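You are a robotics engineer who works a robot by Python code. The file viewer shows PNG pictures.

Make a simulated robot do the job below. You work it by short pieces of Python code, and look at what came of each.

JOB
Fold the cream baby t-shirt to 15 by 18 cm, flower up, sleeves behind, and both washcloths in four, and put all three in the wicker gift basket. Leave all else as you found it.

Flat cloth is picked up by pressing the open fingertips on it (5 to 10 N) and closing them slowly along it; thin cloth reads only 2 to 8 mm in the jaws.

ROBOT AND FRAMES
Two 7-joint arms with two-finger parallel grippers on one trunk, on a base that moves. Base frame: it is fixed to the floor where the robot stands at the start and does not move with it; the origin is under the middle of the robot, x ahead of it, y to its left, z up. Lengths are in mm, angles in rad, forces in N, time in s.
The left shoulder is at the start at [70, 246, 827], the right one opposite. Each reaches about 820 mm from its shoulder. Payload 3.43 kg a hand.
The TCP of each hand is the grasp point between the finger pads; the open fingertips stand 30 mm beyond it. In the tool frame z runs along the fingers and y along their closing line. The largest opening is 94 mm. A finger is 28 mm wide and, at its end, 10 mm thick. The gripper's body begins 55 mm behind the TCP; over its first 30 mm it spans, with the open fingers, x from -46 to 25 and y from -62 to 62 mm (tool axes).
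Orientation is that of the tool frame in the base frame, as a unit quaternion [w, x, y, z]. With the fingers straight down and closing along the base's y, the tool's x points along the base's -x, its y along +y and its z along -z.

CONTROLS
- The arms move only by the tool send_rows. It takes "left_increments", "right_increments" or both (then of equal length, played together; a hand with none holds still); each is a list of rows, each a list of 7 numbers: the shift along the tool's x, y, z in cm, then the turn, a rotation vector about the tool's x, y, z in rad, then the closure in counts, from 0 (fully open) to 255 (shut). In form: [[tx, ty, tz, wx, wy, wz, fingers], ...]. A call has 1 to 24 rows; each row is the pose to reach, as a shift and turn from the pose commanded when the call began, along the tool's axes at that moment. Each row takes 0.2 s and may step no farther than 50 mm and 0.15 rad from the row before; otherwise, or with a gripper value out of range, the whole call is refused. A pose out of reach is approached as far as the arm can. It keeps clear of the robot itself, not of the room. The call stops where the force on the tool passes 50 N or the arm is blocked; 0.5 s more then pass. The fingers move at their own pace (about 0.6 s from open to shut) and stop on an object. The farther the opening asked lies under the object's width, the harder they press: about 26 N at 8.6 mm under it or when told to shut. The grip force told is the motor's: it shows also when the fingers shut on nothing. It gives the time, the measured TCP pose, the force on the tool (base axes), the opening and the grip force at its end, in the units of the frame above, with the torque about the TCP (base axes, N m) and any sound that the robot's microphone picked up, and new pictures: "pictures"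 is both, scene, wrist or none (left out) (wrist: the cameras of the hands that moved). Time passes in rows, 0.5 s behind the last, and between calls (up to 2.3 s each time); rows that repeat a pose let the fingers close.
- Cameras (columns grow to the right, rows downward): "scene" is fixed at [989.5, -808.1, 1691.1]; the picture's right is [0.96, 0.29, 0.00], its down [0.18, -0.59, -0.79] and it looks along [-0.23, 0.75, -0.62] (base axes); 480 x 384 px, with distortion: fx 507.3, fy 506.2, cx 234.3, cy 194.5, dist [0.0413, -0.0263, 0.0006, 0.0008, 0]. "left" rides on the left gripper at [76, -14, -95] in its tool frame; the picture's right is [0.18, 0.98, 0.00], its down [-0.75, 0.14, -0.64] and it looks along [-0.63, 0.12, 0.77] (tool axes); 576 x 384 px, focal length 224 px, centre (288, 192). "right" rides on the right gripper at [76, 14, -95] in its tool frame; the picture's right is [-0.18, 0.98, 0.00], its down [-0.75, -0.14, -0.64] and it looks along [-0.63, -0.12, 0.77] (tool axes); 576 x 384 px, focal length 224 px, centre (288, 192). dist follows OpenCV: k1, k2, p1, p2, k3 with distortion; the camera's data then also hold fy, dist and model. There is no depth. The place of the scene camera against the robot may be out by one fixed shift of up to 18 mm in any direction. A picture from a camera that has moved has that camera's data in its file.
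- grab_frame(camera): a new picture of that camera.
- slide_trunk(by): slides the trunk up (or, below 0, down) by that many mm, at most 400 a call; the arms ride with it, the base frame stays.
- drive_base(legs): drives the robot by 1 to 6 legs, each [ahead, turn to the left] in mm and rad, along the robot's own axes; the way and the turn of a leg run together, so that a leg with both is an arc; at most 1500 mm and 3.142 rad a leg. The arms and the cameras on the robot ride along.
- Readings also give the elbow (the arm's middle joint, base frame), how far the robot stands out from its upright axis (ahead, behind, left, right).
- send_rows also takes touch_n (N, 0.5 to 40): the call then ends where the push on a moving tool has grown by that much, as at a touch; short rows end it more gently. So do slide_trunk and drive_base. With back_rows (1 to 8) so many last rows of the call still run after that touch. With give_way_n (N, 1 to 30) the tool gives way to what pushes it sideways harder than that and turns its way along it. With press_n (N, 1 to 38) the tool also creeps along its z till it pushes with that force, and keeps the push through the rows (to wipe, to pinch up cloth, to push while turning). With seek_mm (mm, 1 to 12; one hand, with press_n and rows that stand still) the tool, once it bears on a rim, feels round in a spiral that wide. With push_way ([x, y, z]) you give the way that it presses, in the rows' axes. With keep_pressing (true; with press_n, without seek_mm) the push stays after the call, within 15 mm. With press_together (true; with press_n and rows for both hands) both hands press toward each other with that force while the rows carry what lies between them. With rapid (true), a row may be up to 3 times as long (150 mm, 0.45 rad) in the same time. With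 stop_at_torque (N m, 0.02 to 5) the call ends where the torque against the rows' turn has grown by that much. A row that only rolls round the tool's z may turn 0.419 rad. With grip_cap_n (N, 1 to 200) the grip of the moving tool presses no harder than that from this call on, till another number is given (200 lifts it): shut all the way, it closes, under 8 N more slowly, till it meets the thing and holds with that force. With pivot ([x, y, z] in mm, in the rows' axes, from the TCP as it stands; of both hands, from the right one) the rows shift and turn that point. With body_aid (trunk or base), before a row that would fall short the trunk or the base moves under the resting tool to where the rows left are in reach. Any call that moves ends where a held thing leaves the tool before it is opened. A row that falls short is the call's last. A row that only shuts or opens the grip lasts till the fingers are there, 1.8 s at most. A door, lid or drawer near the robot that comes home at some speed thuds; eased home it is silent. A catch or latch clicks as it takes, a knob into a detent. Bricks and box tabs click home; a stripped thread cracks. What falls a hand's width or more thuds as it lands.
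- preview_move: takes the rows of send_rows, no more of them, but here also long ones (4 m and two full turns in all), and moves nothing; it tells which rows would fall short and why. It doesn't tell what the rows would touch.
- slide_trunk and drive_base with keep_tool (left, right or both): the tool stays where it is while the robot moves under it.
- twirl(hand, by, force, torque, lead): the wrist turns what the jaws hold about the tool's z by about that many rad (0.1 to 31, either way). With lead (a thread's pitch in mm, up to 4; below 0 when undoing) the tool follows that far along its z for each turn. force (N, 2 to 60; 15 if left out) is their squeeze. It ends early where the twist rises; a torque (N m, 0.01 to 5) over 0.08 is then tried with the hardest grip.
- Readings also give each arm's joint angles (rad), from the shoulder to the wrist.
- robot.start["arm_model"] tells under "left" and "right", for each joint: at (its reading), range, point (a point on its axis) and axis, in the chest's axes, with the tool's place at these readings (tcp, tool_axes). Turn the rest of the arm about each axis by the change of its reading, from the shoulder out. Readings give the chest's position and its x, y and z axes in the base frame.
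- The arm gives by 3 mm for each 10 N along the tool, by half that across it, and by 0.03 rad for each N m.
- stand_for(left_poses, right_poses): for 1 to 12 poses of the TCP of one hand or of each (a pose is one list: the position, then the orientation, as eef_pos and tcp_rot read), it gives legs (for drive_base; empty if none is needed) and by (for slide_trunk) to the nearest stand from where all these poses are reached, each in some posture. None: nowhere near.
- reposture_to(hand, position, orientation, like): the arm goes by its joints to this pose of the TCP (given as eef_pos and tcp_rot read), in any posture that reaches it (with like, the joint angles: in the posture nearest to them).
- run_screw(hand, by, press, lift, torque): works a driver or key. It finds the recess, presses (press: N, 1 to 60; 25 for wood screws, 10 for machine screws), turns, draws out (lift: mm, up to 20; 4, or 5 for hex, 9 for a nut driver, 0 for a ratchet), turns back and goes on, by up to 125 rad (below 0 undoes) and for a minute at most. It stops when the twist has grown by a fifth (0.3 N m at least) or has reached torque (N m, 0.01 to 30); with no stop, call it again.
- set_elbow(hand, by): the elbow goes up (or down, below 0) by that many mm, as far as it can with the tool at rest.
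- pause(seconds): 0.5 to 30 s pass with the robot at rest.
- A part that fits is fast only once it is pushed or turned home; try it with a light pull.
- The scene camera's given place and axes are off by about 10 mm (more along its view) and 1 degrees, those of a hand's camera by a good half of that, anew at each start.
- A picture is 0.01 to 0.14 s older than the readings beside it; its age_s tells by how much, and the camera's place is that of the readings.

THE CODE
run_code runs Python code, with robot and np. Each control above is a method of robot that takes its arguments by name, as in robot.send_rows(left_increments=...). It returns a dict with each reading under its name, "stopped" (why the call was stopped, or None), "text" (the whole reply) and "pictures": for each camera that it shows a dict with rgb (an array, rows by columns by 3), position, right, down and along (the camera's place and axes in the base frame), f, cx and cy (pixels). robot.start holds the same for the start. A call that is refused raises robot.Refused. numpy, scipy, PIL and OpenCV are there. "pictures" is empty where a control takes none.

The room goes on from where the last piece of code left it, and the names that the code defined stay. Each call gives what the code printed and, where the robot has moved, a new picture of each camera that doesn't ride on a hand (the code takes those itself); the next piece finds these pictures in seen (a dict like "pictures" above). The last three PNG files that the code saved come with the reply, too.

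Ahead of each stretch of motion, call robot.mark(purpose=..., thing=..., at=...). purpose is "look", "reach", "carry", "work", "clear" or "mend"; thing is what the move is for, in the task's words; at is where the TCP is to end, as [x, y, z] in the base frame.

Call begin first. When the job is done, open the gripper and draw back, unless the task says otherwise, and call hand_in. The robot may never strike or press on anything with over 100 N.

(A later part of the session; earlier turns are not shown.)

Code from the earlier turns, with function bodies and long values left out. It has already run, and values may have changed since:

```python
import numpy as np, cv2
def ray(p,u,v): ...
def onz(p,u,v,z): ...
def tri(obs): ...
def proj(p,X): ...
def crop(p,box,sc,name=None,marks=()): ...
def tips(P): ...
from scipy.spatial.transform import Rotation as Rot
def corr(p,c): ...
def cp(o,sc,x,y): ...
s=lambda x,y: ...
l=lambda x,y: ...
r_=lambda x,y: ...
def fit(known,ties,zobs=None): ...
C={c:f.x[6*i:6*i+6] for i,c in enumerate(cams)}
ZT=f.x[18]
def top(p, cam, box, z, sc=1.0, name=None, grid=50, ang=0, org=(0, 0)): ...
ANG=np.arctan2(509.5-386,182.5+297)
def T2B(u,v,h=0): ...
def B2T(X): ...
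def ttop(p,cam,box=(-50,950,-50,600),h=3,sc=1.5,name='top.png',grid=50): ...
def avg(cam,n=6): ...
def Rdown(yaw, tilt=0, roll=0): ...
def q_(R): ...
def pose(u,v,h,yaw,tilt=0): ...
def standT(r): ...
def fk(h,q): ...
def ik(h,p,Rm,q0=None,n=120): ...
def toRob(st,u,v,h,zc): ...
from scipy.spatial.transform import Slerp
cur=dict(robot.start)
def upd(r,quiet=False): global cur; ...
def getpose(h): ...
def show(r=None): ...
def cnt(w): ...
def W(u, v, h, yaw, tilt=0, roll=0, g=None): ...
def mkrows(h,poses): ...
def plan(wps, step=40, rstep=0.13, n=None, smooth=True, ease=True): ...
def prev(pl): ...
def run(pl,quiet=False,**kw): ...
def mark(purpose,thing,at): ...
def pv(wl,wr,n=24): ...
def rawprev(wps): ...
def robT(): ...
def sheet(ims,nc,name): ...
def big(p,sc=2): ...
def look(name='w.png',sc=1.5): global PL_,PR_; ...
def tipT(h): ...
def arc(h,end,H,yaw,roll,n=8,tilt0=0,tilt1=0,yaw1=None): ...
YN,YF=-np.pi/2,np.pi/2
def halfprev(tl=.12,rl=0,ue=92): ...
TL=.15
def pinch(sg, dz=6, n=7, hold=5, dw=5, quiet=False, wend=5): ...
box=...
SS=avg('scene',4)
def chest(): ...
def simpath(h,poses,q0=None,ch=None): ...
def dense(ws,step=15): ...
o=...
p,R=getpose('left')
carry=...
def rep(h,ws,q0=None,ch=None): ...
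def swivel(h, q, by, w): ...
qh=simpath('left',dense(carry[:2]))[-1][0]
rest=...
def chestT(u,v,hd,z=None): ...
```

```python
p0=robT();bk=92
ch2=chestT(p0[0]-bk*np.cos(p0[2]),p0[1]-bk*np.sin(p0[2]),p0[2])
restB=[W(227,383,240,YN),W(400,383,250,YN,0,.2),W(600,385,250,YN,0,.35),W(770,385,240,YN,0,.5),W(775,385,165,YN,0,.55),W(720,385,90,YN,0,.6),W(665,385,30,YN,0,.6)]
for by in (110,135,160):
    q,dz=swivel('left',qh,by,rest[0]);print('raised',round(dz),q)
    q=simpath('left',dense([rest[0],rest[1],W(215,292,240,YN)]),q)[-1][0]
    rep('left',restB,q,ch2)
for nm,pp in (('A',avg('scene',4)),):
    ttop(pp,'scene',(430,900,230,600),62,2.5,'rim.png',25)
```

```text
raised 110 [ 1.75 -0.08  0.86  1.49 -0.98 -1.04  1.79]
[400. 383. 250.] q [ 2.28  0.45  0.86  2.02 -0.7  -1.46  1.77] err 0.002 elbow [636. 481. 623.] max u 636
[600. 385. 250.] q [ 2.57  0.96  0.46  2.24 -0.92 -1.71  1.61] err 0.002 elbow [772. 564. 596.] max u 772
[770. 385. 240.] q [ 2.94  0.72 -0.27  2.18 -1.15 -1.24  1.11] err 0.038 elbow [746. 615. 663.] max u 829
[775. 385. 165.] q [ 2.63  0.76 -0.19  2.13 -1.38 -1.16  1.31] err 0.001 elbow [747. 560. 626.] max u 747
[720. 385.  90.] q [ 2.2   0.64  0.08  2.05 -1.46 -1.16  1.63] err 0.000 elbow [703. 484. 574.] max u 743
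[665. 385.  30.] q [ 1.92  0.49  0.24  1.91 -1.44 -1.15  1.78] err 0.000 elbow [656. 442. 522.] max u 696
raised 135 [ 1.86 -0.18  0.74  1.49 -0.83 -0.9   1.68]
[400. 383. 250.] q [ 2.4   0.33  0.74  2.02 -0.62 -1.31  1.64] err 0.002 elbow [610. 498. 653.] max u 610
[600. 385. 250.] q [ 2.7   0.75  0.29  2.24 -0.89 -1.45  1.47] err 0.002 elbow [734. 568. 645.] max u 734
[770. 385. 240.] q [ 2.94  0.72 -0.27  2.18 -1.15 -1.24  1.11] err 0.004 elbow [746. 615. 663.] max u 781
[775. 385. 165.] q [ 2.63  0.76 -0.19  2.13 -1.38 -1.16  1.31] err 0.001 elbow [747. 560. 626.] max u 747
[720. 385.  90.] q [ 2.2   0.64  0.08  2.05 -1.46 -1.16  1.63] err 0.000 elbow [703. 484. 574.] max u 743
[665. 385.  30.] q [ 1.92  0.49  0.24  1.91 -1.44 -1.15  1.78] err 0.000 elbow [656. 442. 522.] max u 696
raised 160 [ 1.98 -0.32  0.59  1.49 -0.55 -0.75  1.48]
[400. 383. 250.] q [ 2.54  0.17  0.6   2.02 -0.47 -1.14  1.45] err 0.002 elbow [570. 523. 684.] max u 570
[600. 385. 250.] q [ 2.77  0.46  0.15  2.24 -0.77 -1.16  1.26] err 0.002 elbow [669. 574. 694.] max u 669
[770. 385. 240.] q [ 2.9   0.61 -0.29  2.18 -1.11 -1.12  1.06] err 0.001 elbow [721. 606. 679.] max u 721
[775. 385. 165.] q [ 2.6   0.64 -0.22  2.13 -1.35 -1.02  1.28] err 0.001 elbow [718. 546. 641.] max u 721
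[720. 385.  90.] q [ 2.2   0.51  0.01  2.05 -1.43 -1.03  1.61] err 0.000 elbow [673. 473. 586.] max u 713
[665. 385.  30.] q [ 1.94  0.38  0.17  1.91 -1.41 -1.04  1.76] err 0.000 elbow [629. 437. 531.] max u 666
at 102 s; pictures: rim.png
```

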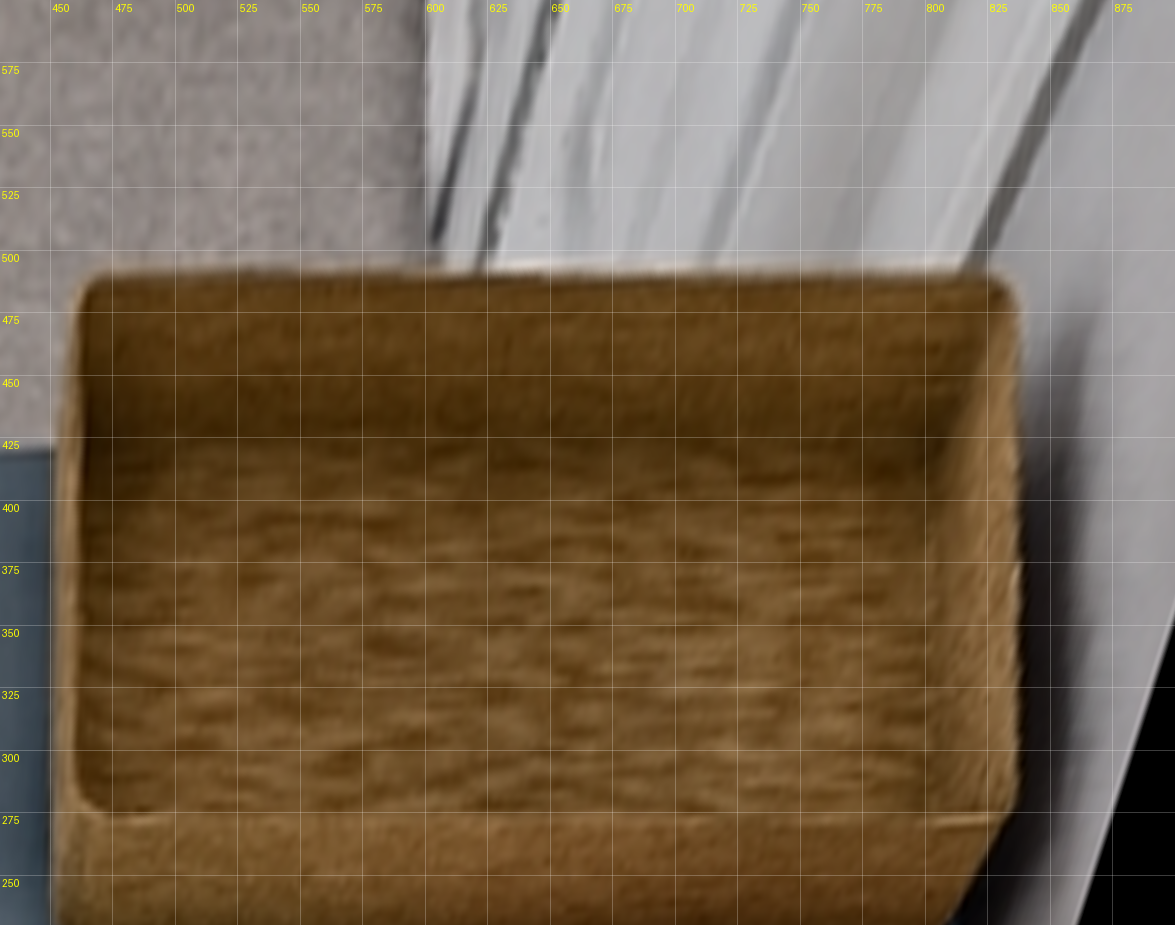

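```python
mark('reach','cream baby t-shirt',T2B(208,292,35))
pl=plan({'left':[W(150,330,85,YN,.05),W(207,292,62,YN,0,g=38)],'right':[W(35,205,115,YF-.5,.05),W(20,215,140,YF-1.1,0)]},step=30)
r=prev(pl)
if 'every row' in r['text']:
    r=run(pl)
    r=upd(robot.set_elbow(hand='left',by=160))
    look()
    SS=avg('scene',4)
    sheet([ttop(p,c,box,20,2.5,None,25) for p,c in((SS,'scene'),(PL_,'left'),(PR_,'right'))]+[crop(SS,(100,180,250,305),5)],2,'top.png')
```

```text
10 rows; every row is in reach
stopped: None t 104.8 
 left: tip(T) [207.7 292.2  61.5] F [-0.6, -0.1, 0.2] w 38.2 g 0.1 elbow(T) [527. 336. 379.] q [1.31, 0.14, 1.35, 1.48, -1.37, -1.54, 1.98]
 right: tip(T) [ 20. 215. 140.] F [0.0, -0.8, -0.1] w 47.9 g 0.1 elbow(T) [-157.  483.  459.] q [1.61, 0.83, 1.24, 1.63, -1.13, -1.51, -0.92]
["left joints allow a turn about the tool's z of: [4.887, -1.047]", "right joints allow a turn about the tool's z of: [5.236, -2.094]"]
stopped: None t 106.5 
 left: tip(T) [207.5 292.1  61.4] F [-1.0, -0.2, 0.7] w 38.2 g 0.1 elbow(T) [417. 367. 533.] q [1.93, -0.3, 0.61, 1.48, -0.64, -0.76, 1.54]
 right: tip(T) [ 20.1 214.8 140.1] F [-0.5, -0.2, 0.1] w 47.9 g 0.0 elbow(T) [-158.  484.  455.] q [1.58, 0.83, 1.27, 1.63, -1.14, -1.52, -0.92]
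at 106 s; pictures: scene, w.png, top.png
```

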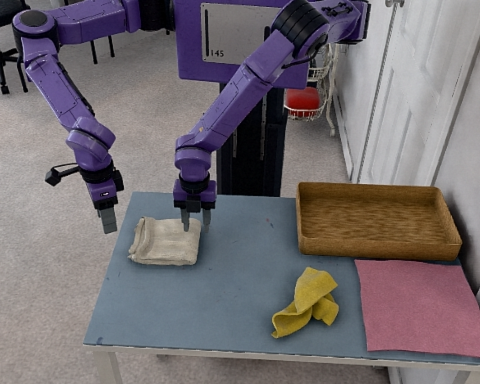

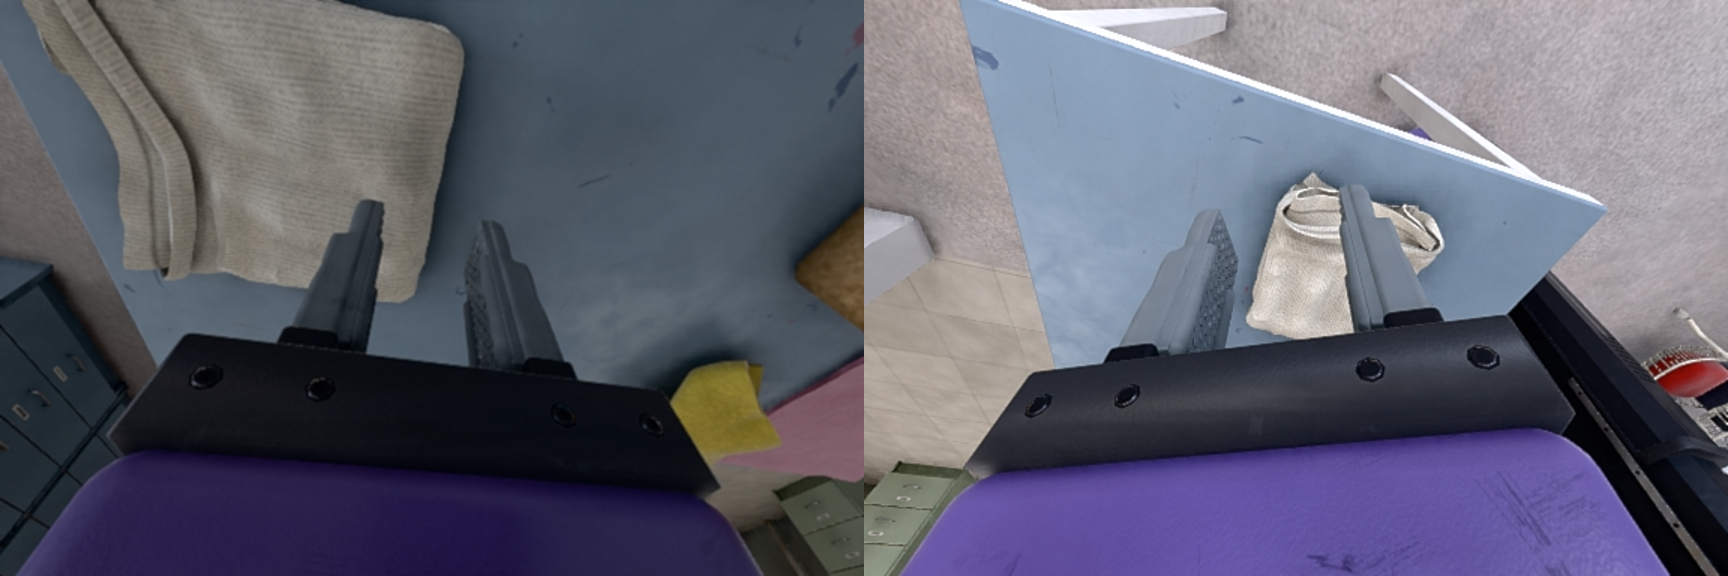

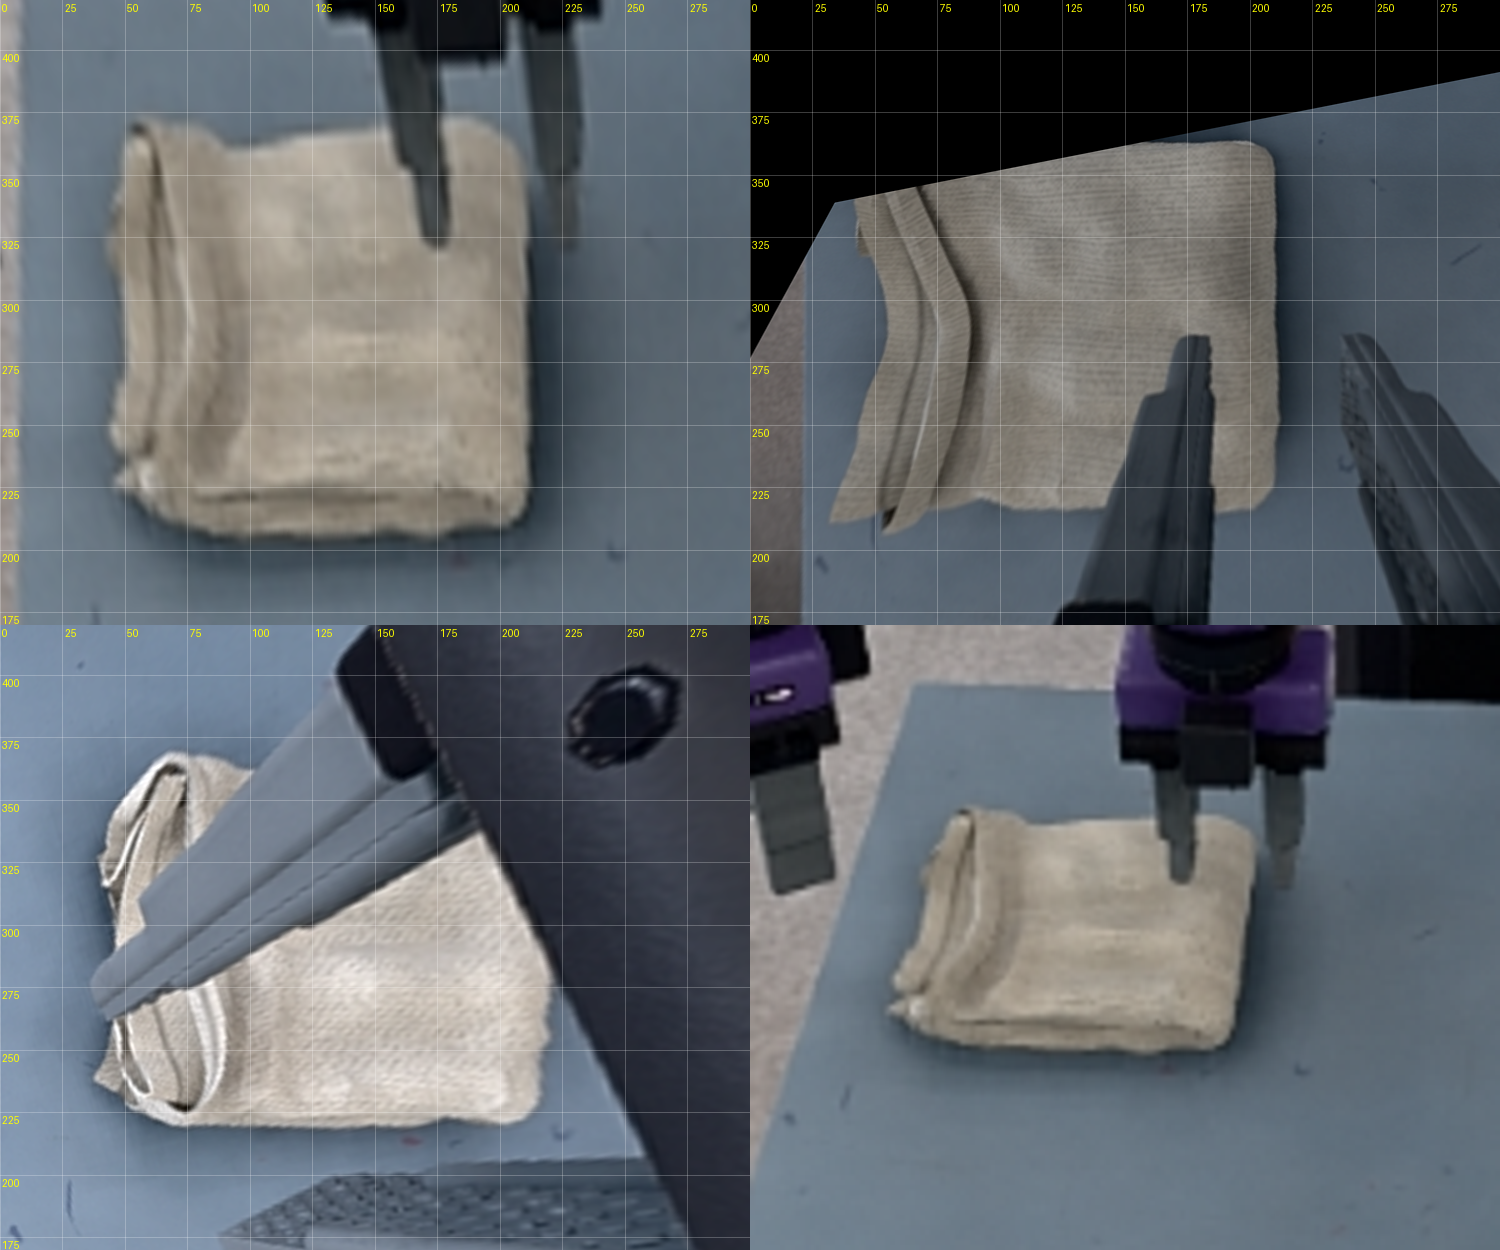

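```python
r=run(plan({'left':[W(204,291,17,YN,0,-.07)]},step=16),quiet=True)
r=pinch({'left':-1},dz=6,hold=6,wend=9)
look()
SS=avg('scene',4);crop(SS,(100,180,250,305),7,'s.png')
```

```text
stopped: None t 111.7 
 left: tip(T) [188.9 290.9   8.5] F [1.3, 0.2, 7.6] w 4.3 g 25.9 elbow(T) [422. 354. 475.] q [1.71, -0.28, 0.62, 1.33, -0.82, -0.72, 1.57]
 right: tip(T) [ 20.1 215.3 140.4] F [-0.3, -0.5, 0.3] w 47.9 g 0.2 elbow(T) [-158.  484.  455.] q [1.58, 0.83, 1.27, 1.63, -1.14, -1.52, -0.92]
at 112 s; pictures: scene, w.png, s.png
```

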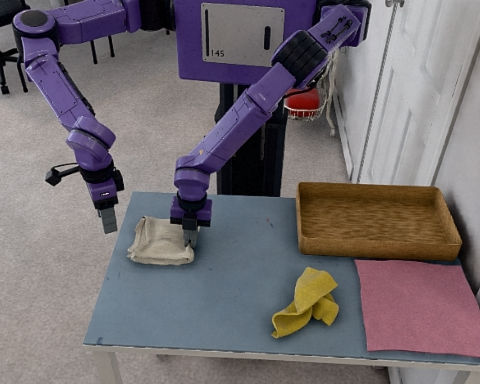

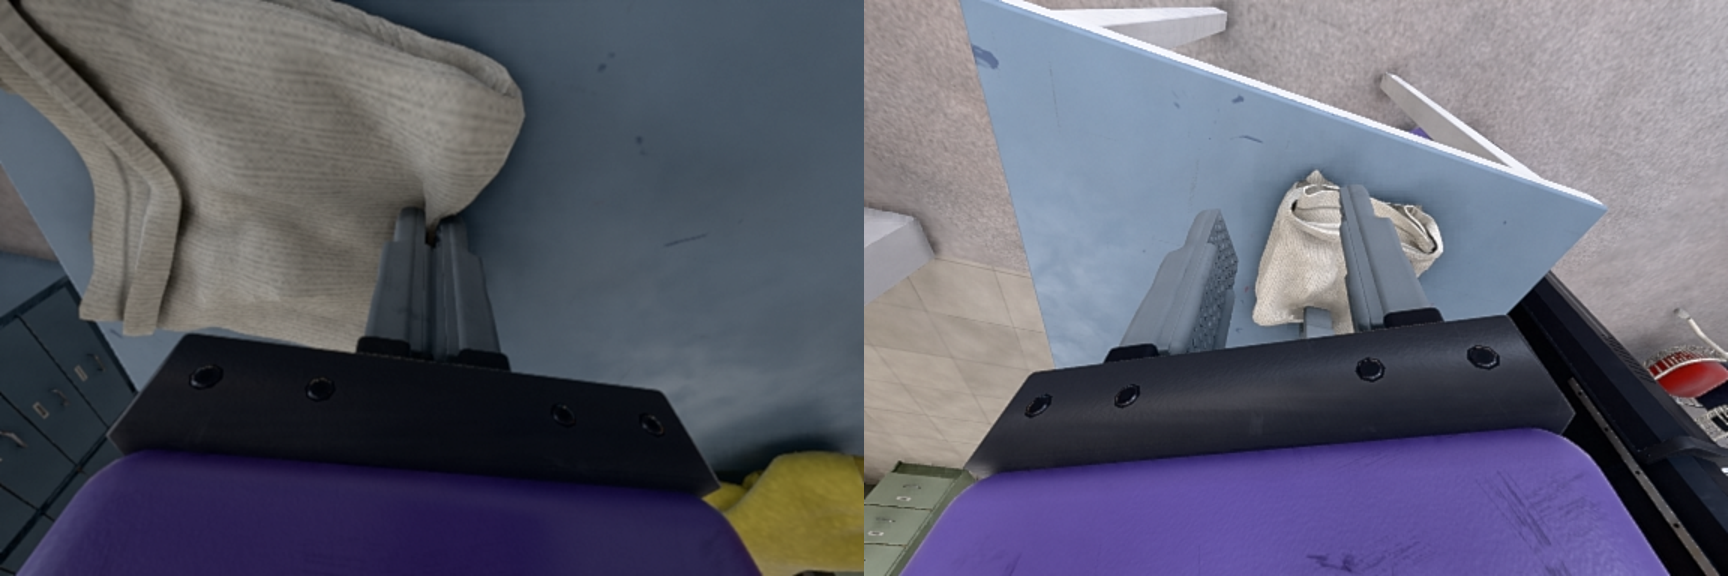

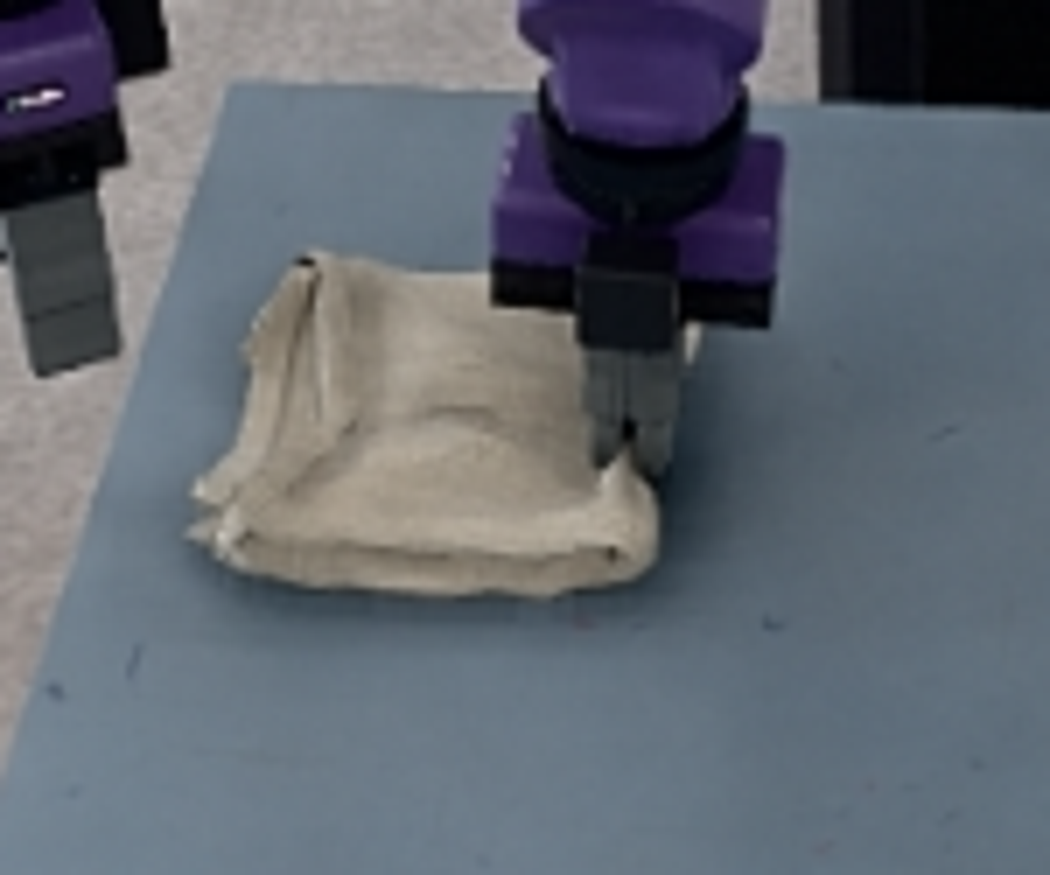

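```python
mark('carry','cream baby t-shirt',T2B(665,385,60))
pl=plan({'left':[W(182,291,70,YN),W(178,291,150,YN),W(215,291,235,YN,0,.05)]},step=20)
r=prev(pl)
if 'every row' in r['text']:
    r=run(pl)
    look()
    SS=avg('scene',4);crop(SS,(100,110,280,290),6,'s.png')
```

```text
14 rows; every row is in reach
stopped: None t 115.0 
 left: tip(T) [214.5 291.7 232.8] F [-0.6, -0.3, -0.5] w 4.3 g 25.8 elbow(T) [481. 381. 620.] q [2.22, -0.06, 0.9, 1.62, -0.49, -1.21, 1.68]
 right: tip(T) [ 19.9 214.9 140. ] F [-0.1, -0.6, -0.2] w 47.9 g 0.1 elbow(T) [-158.  484.  455.] q [1.58, 0.83, 1.27, 1.63, -1.14, -1.52, -0.92]
["left joints allow a turn about the tool's z of: [5.585, -1.222]"]
at 116 s; pictures: scene, w.png, s.png
```

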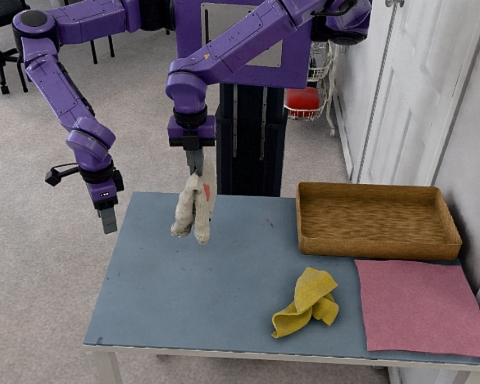

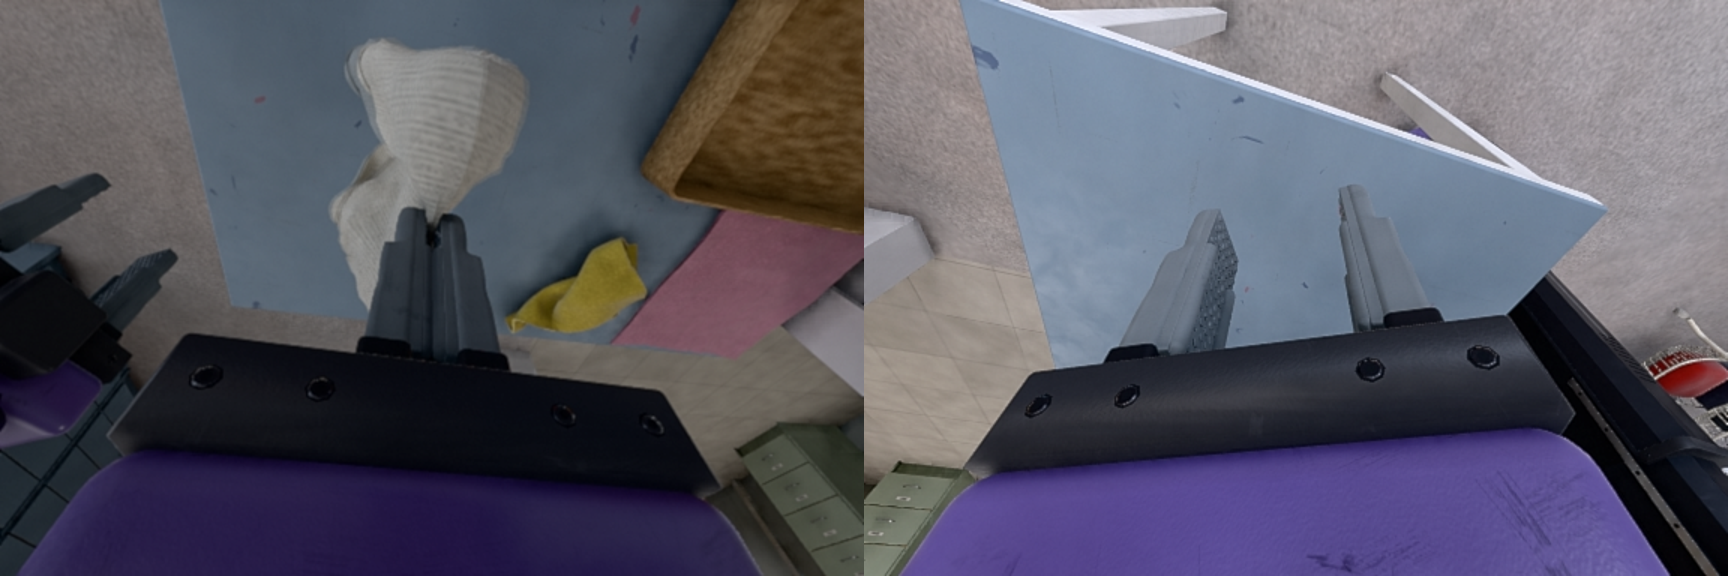

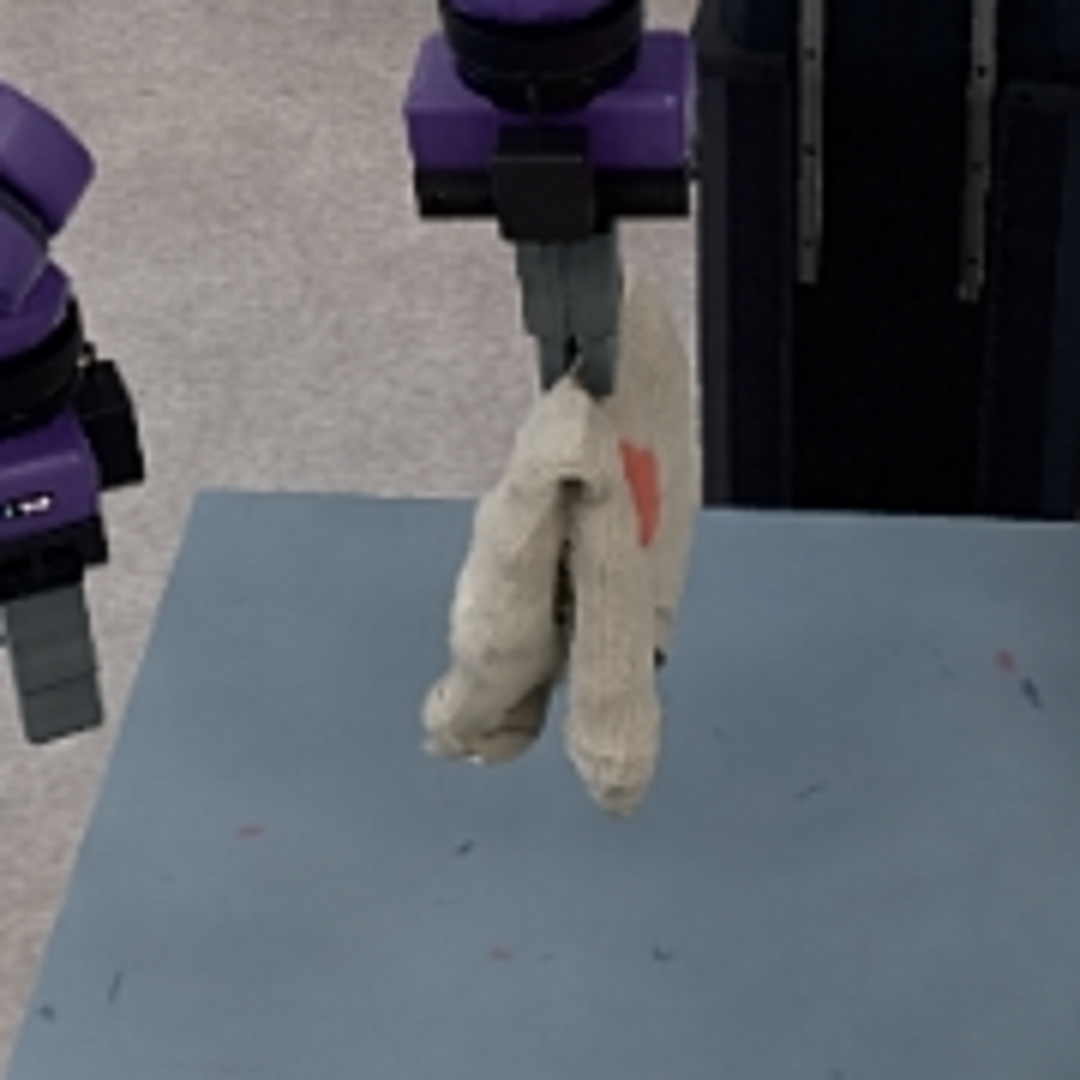

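```python
r=upd(robot.drive_base(legs=[[-92,0]]));print(robT())
ws=[W(400,383,258,YN,0,.22),W(600,383,258,YN,0,.45),W(745,383,240,YN,0,.6)]
pl=plan({'left':ws},step=30)
o=simpath('left',pl['left']);print('max elbow u',max(x[2][0] for x in o),'err',max(x[1] for x in o),o[-1][0])
r=prev(pl)
if 'every row' in r['text'] and max(x[2][0] for x in o)<750:
    r=run(pl)
    look()
    SS=avg('scene',4);crop(SS,(280,90,480,280),6,'s.png')
```

```text
stopped: None t 118.0 
 left: tip(T) [225.5 381.7 232.1] F [-0.1, -0.6, 0.3] w 4.3 g 26.6 elbow(T) [492. 473. 620.] q [2.22, -0.06, 0.9, 1.62, -0.49, -1.21, 1.68]
 right: tip(T) [ 31.  305.3 139. ] F [-0.1, 0.0, -0.1] w 47.9 g 0.0 elbow(T) [-147.  576.  455.] q [1.58, 0.83, 1.27, 1.63, -1.14, -1.52, -0.92]
[321.29 808.83  -1.7 ]
max elbow u 752.8852123580994 err 0.0013016722834570174 [ 2.84  0.77 -0.1   2.23 -1.17 -1.46  1.36]
19 rows; every row is in reach
at 118 s; pictures: scene
```

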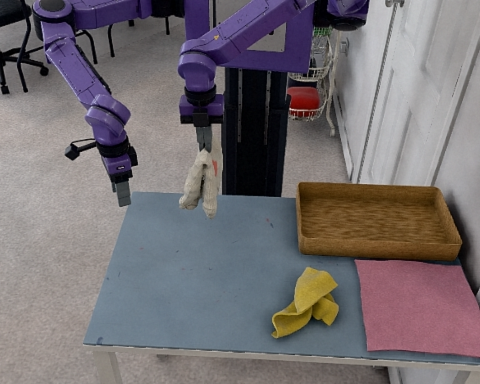

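```python
p,R=getpose('left')
for nm,ws in {'a':[W(400,383,258,YN,0,.22),W(600,383,258,YN,0,.45),W(745,383,240,YN,0,.6)],
 'b':[W(400,383,258,YN,0,.05),W(600,383,258,YN,0,.15),W(745,383,240,YN,0,.45),W(760,383,190,YN,0,.6)],
 'c':[W(400,383,258,YN,0,.4),W(600,383,258,YN,0,.7),W(745,383,240,YN,0,.7)],
 'd':[W(400,383,258,YN,0,.1),W(600,383,250,YN,0,.3),W(700,383,205,YN,0,.5),W(760,383,190,YN,0,.6)]}.items():
    o=simpath('left',dense([(p,R,None)]+ws+[W(765,385,150,YN,0,.65),W(720,385,90,YN,0,.65),W(665,385,30,YN,0,.65)]));print(nm,round(max(x[2][0] for x in o)),max(x[1] for x in o))
for by in (15,25,35):
    q,dz=swivel('left',cur['left_joint angles'],by,(p,R))
    o=simpath('left',dense([(p,R,None),W(400,383,258,YN,0,.22),W(600,383,258,YN,0,.45),W(745,383,240,YN,0,.6),W(765,385,150,YN,0,.65),W(720,385,90,YN,0,.65),W(665,385,30,YN,0,.65)]),q);print(by,q,round(max(x[2][0] for x in o)),max(x[1] for x in o))
```

```text
a 752 0.0017253961223367563
b 788 0.031080831734994586
c 737 0.0019835541556524334
d 759 0.0019993934431290373
15 [ 2.3  -0.13  0.82  1.62 -0.36 -1.13  1.56] 694 0.0018243159203711874
25 [ 2.36 -0.19  0.76  1.62 -0.25 -1.08  1.47] 649 0.0019298451892925607
35 [ 2.45 -0.28  0.68  1.62 -0.08 -1.02  1.33] 584 0.0019813360295813016
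at 118 s; pictures: none, as the robot has not moved
```

```python
r=upd(robot.set_elbow(hand='left',by=22),True)
ws=[W(400,383,258,YN,0,.22),W(600,383,258,YN,0,.45),W(745,383,240,YN,0,.6)]
pl=plan({'left':ws},step=30)
o=simpath('left',pl['left']);print('max elbow u',max(x[2][0] for x in o),'err',max(x[1] for x in o),o[-1][0])
r=prev(pl)
if 'every row' in r['text'] and max(x[2][0] for x in o)<735:
    r=run(pl)
    look()
    SS=avg('scene',4);crop(SS,(280,90,480,280),6,'s.png')
```

```text
max elbow u 689.4251317065566 err 0.0011929329579468905 [ 2.79  0.5  -0.17  2.23 -1.11 -1.16  1.24]
19 rows; every row is in reach
stopped: None t 126.0 
 left: tip(T) [745.4 383.4 239.6] F [-0.1, -0.5, -1.2] w 4.3 g 26.1 elbow(T) [689. 576. 689.] q [2.79, 0.49, -0.17, 2.23, -1.11, -1.14, 1.24]
 right: tip(T) [ 31.4 306.7 140.1] F [-0.2, -0.8, 0.7] w 47.9 g 0.2 elbow(T) [-147.  576.  455.] q [1.58, 0.83, 1.27, 1.63, -1.14, -1.52, -0.92]
["left joints allow a turn about the tool's z of: [4.538, -2.618]"]
at 127 s; pictures: scene, w.png, s.png
```

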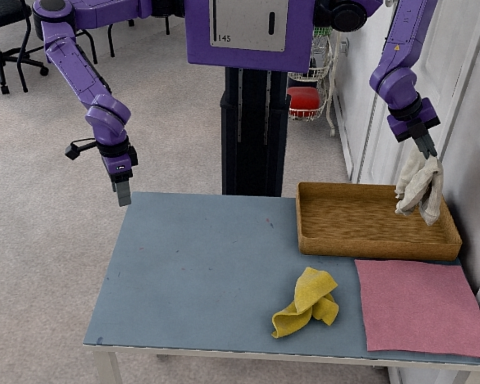

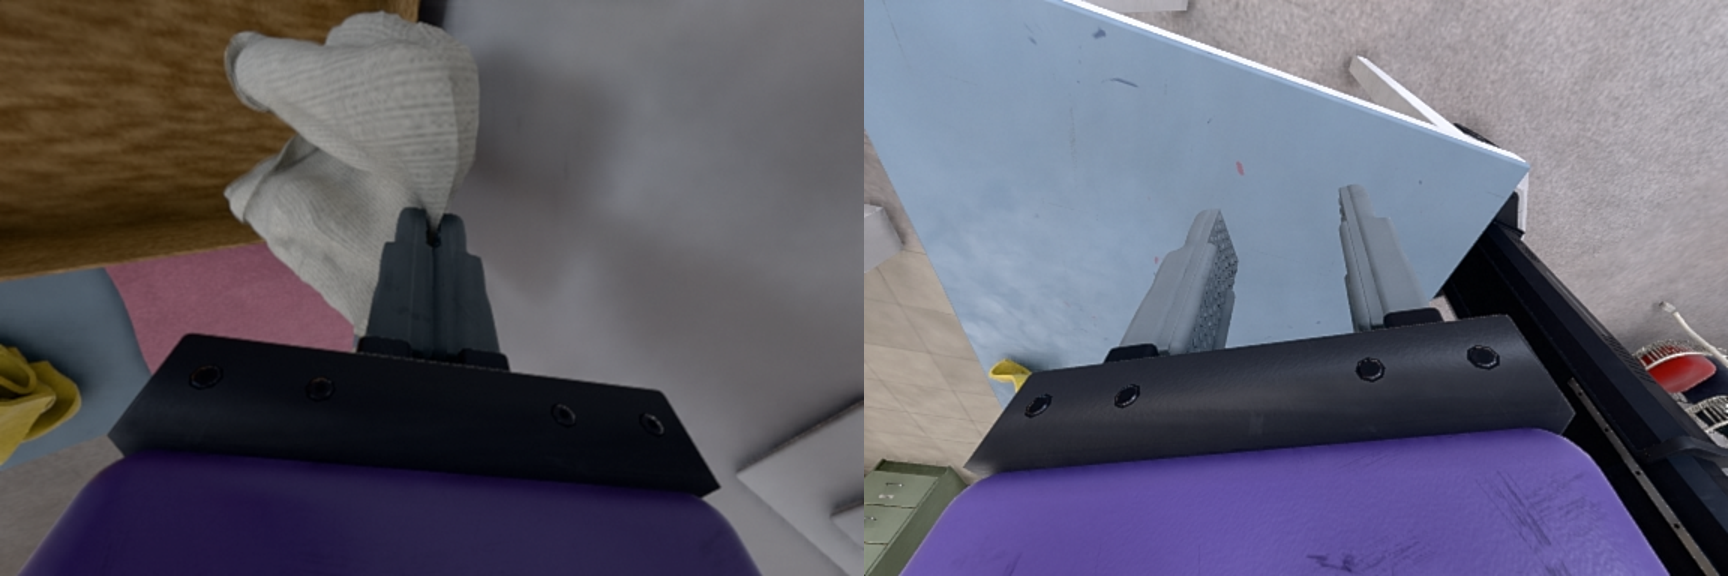

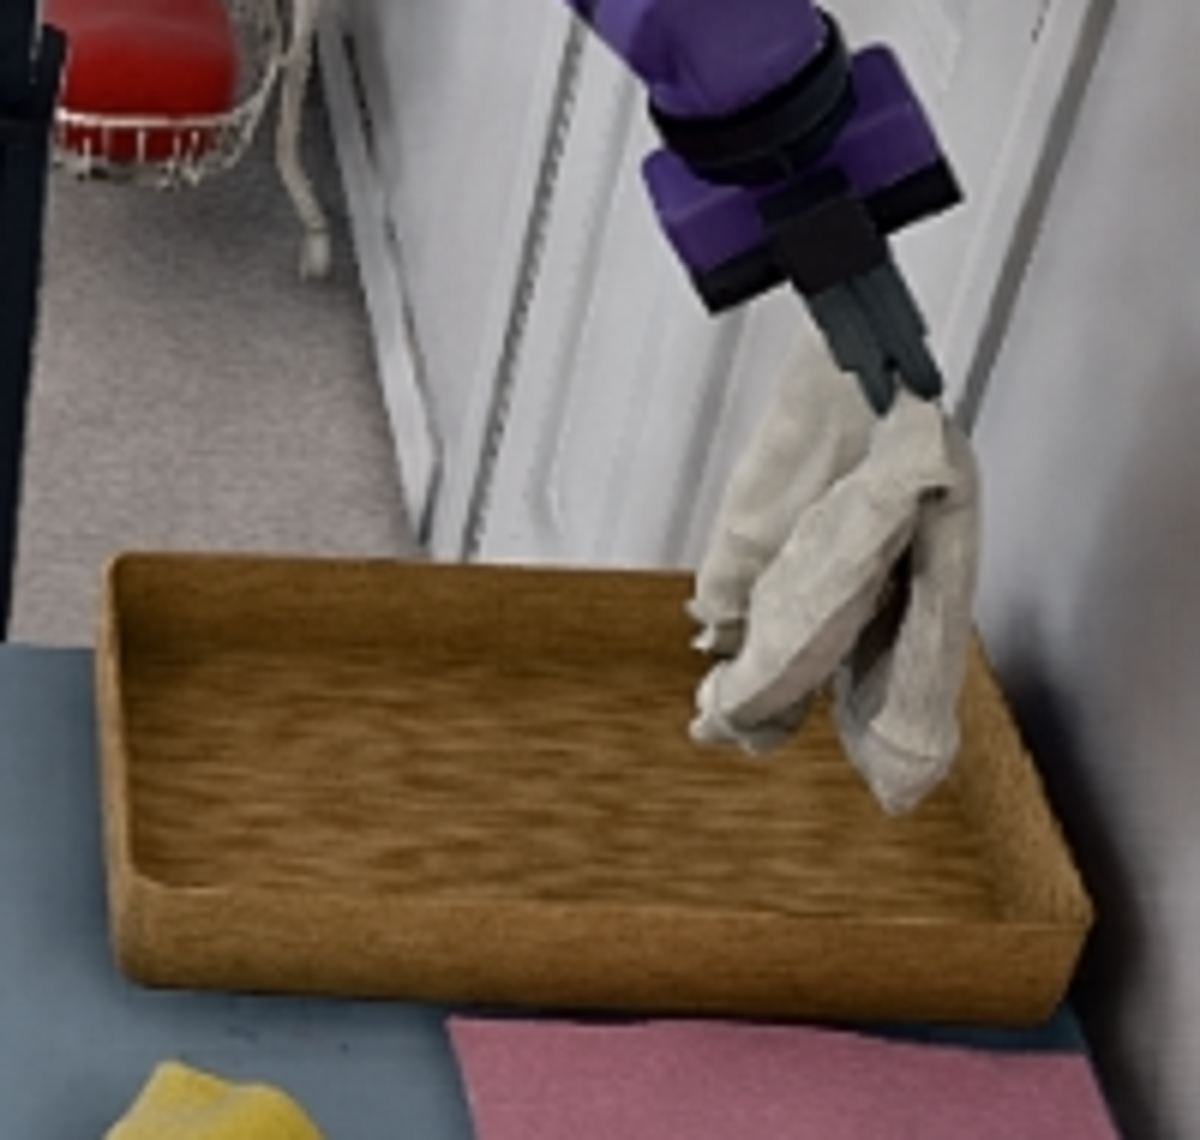

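```python
def triT(*obs):
    X,res=tri([(corr(p,C[c]),u,v) for p,c,u,v in obs]);return B2T(X).round(),res
def onv(p,c,u,v,vv):
    o,d=ray(corr(p,C[c]),u,v);a=B2T(o);b=B2T(o+d*100)-a;return (a+b*(vv-a[1])/b[1]).round()
def onh(p,c,u,v,h): return B2T(onz(corr(p,C[c]),u,v,ZT+h)).round()
print('hem far',triT((SS,'scene',*cp((280,90),6,697,735)),(PL_,'left',150,127)))
print('hem near',triT((SS,'scene',*cp((280,90),6,697,630)),(PL_,'left',152,40)))
print('hem inner',onv(SS,'scene',*cp((280,90),6,765,752),320))
print('collar tip',onv(SS,'scene',*cp((280,90),6,900,812),335),'shoulder',onv(SS,'scene',*cp((280,90),6,955,760),312),'fold corner',onv(SS,'scene',*cp((280,90),6,935,490),310))
big(avg('left',1),2.4).save('w.png')
```

```text
hem far (array([688., 341.,  94.]), [0.7, 0.7])
hem near (array([703., 415.,  89.]), [1.1, 1.1])
hem inner [709. 320. 105.]
collar tip [775. 335.  62.] shoulder [778. 312. 112.] fold corner [736. 310. 244.]
at 127 s; pictures: w.png
```

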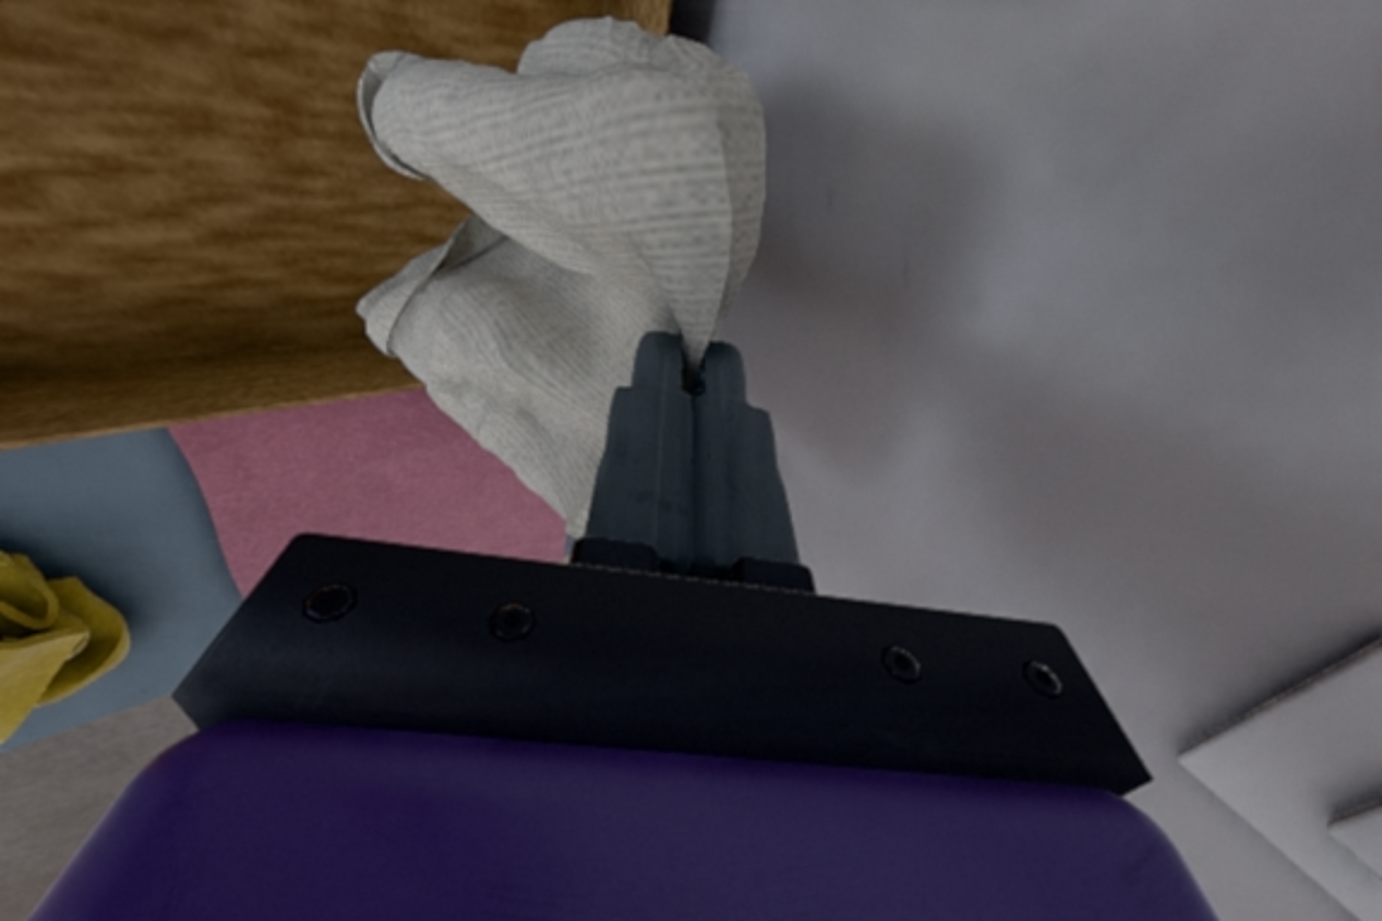

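```python
ws=[W(790,383,190,YN,0,.6),W(792,383,152,YN,0,.6),W(740,383,147,YN,0,.6),W(685,383,133,YN,0,.6)]
ws2=[W(628,383,103,YN,0,.55),W(572,383,62,YN,0,.4),W(535,383,34,YN,0,.25),W(520,383,26,YN,0,.15)]
pl=plan({'left':ws},step=16)
o=simpath('left',pl['left']+dense([ws[-1]]+ws2));print('max elbow u',max(x[2][0] for x in o),'err',max(x[1] for x in o),o[-1][0],min(abs(x[0][5]) for x in o))
r=prev(pl)
if 'every row' in r['text'] and max(x[2][0] for x in o)<735:
    r=run(pl)
    look()
    SS=avg('scene',4);crop(SS,(280,90,480,280),6,'s.png')
```

```text
max elbow u 714.1042277199158 err 0.0019582079429948333 [ 1.96  0.44  0.37  1.96 -1.4  -0.76  1.65] 0.7595455867802352
16 rows; every row is in reach
stopped: None t 130.4 
 left: tip(T) [684.7 382.5 132.6] F [0.3, -0.6, -0.6] w 4.3 g 26.2 elbow(T) [651. 481. 621.] q [2.33, 0.42, 0.06, 2.13, -1.25, -1.08, 1.59]
 right: tip(T) [ 31.4 306.7 140. ] F [0.0, -0.2, 0.1] w 47.9 g 0.2 elbow(T) [-147.  576.  455.] q [1.58, 0.83, 1.27, 1.63, -1.14, -1.52, -0.92]
["left joints allow a turn about the tool's z of: [4.712, -2.094]"]
at 131 s; pictures: scene, w.png, s.png
```

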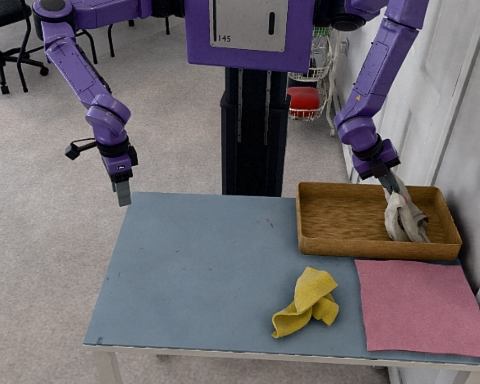

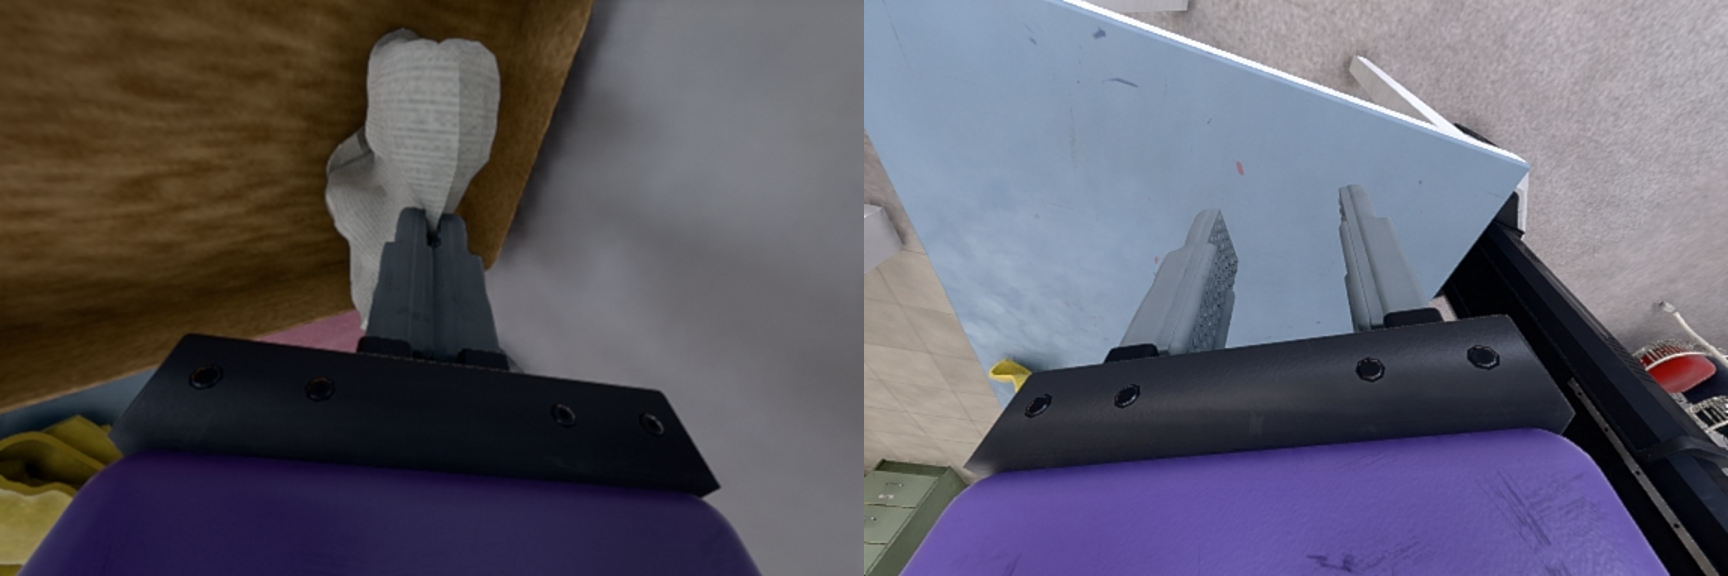

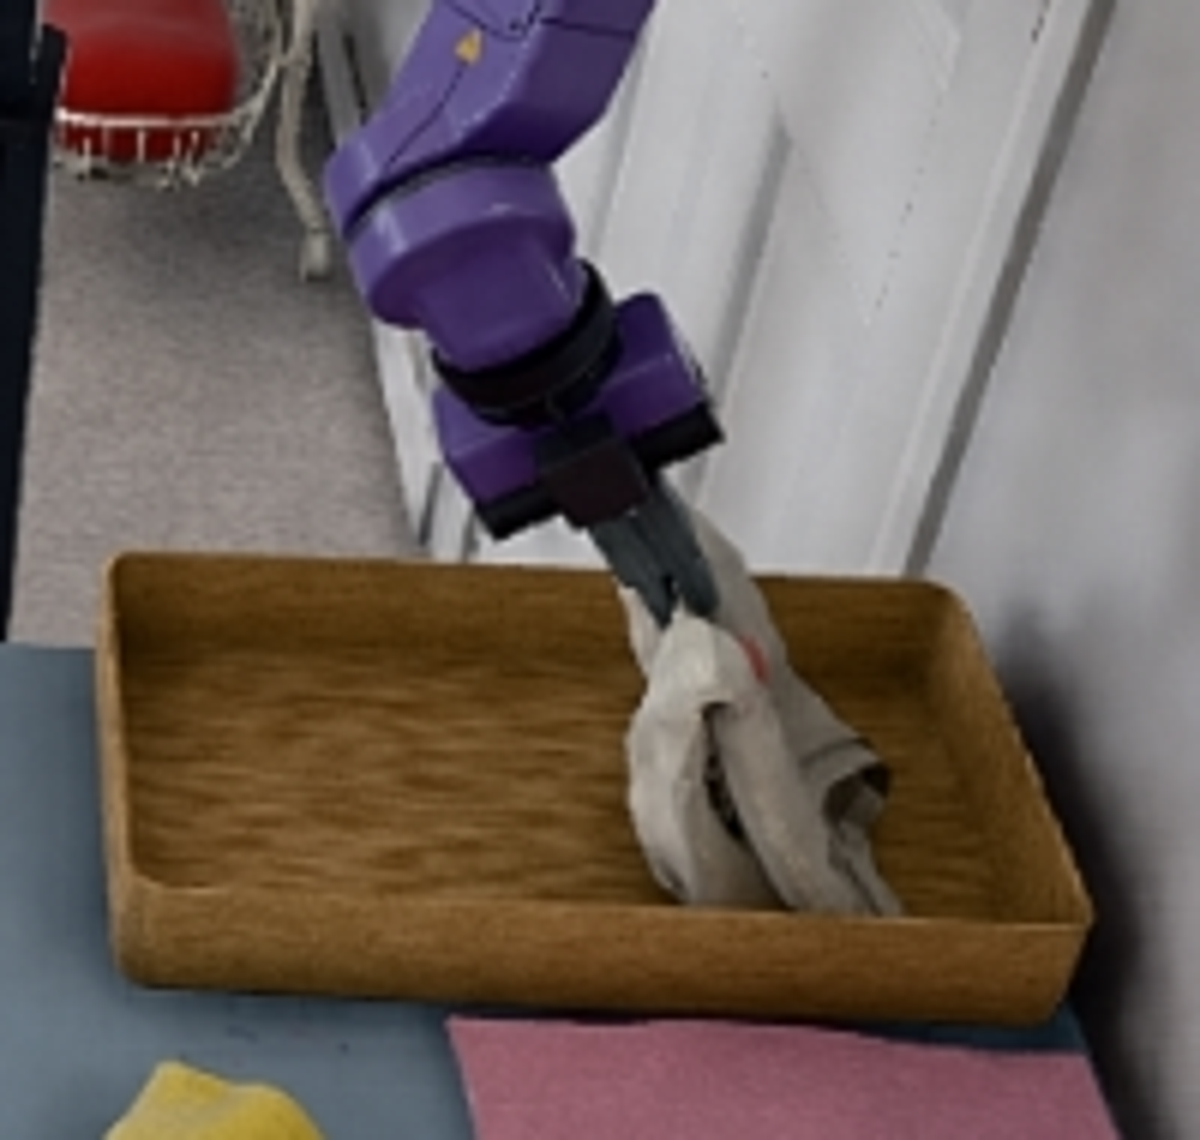

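```python
mark('carry','cream baby t-shirt',T2B(516,385,56))
ws2=[W(628,385,100,YN,0,.55),W(572,385,58,YN,0,.42),W(538,385,33,YN,0,.3),W(522,385,27,YN,0,.2)]
pl=plan({'left':ws2},step=16)
r=prev(pl)
if 'every row' in r['text']:
    r=run(pl,touch_n=None) if False else run(pl)
    look()
    SS=avg('scene',4);crop(SS,(280,130,480,280),6,'s.png')
```

```text
13 rows; every row is in reach
stopped: None t 133.8 
 left: tip(T) [522.3 385.7  27.6] F [-0.1, -0.3, 0.0] w 4.0 g 26.0 elbow(T) [629. 435. 539.] q [1.96, 0.39, 0.37, 1.96, -1.38, -0.8, 1.69]
 right: tip(T) [ 31.4 306.7 140. ] F [-0.4, -0.2, 0.2] w 47.9 g 0.1 elbow(T) [-147.  576.  455.] q [1.58, 0.83, 1.27, 1.63, -1.14, -1.52, -0.92]
["left joints allow a turn about the tool's z of: [4.712, -2.793]"]
at 135 s; pictures: scene, w.png, s.png
```

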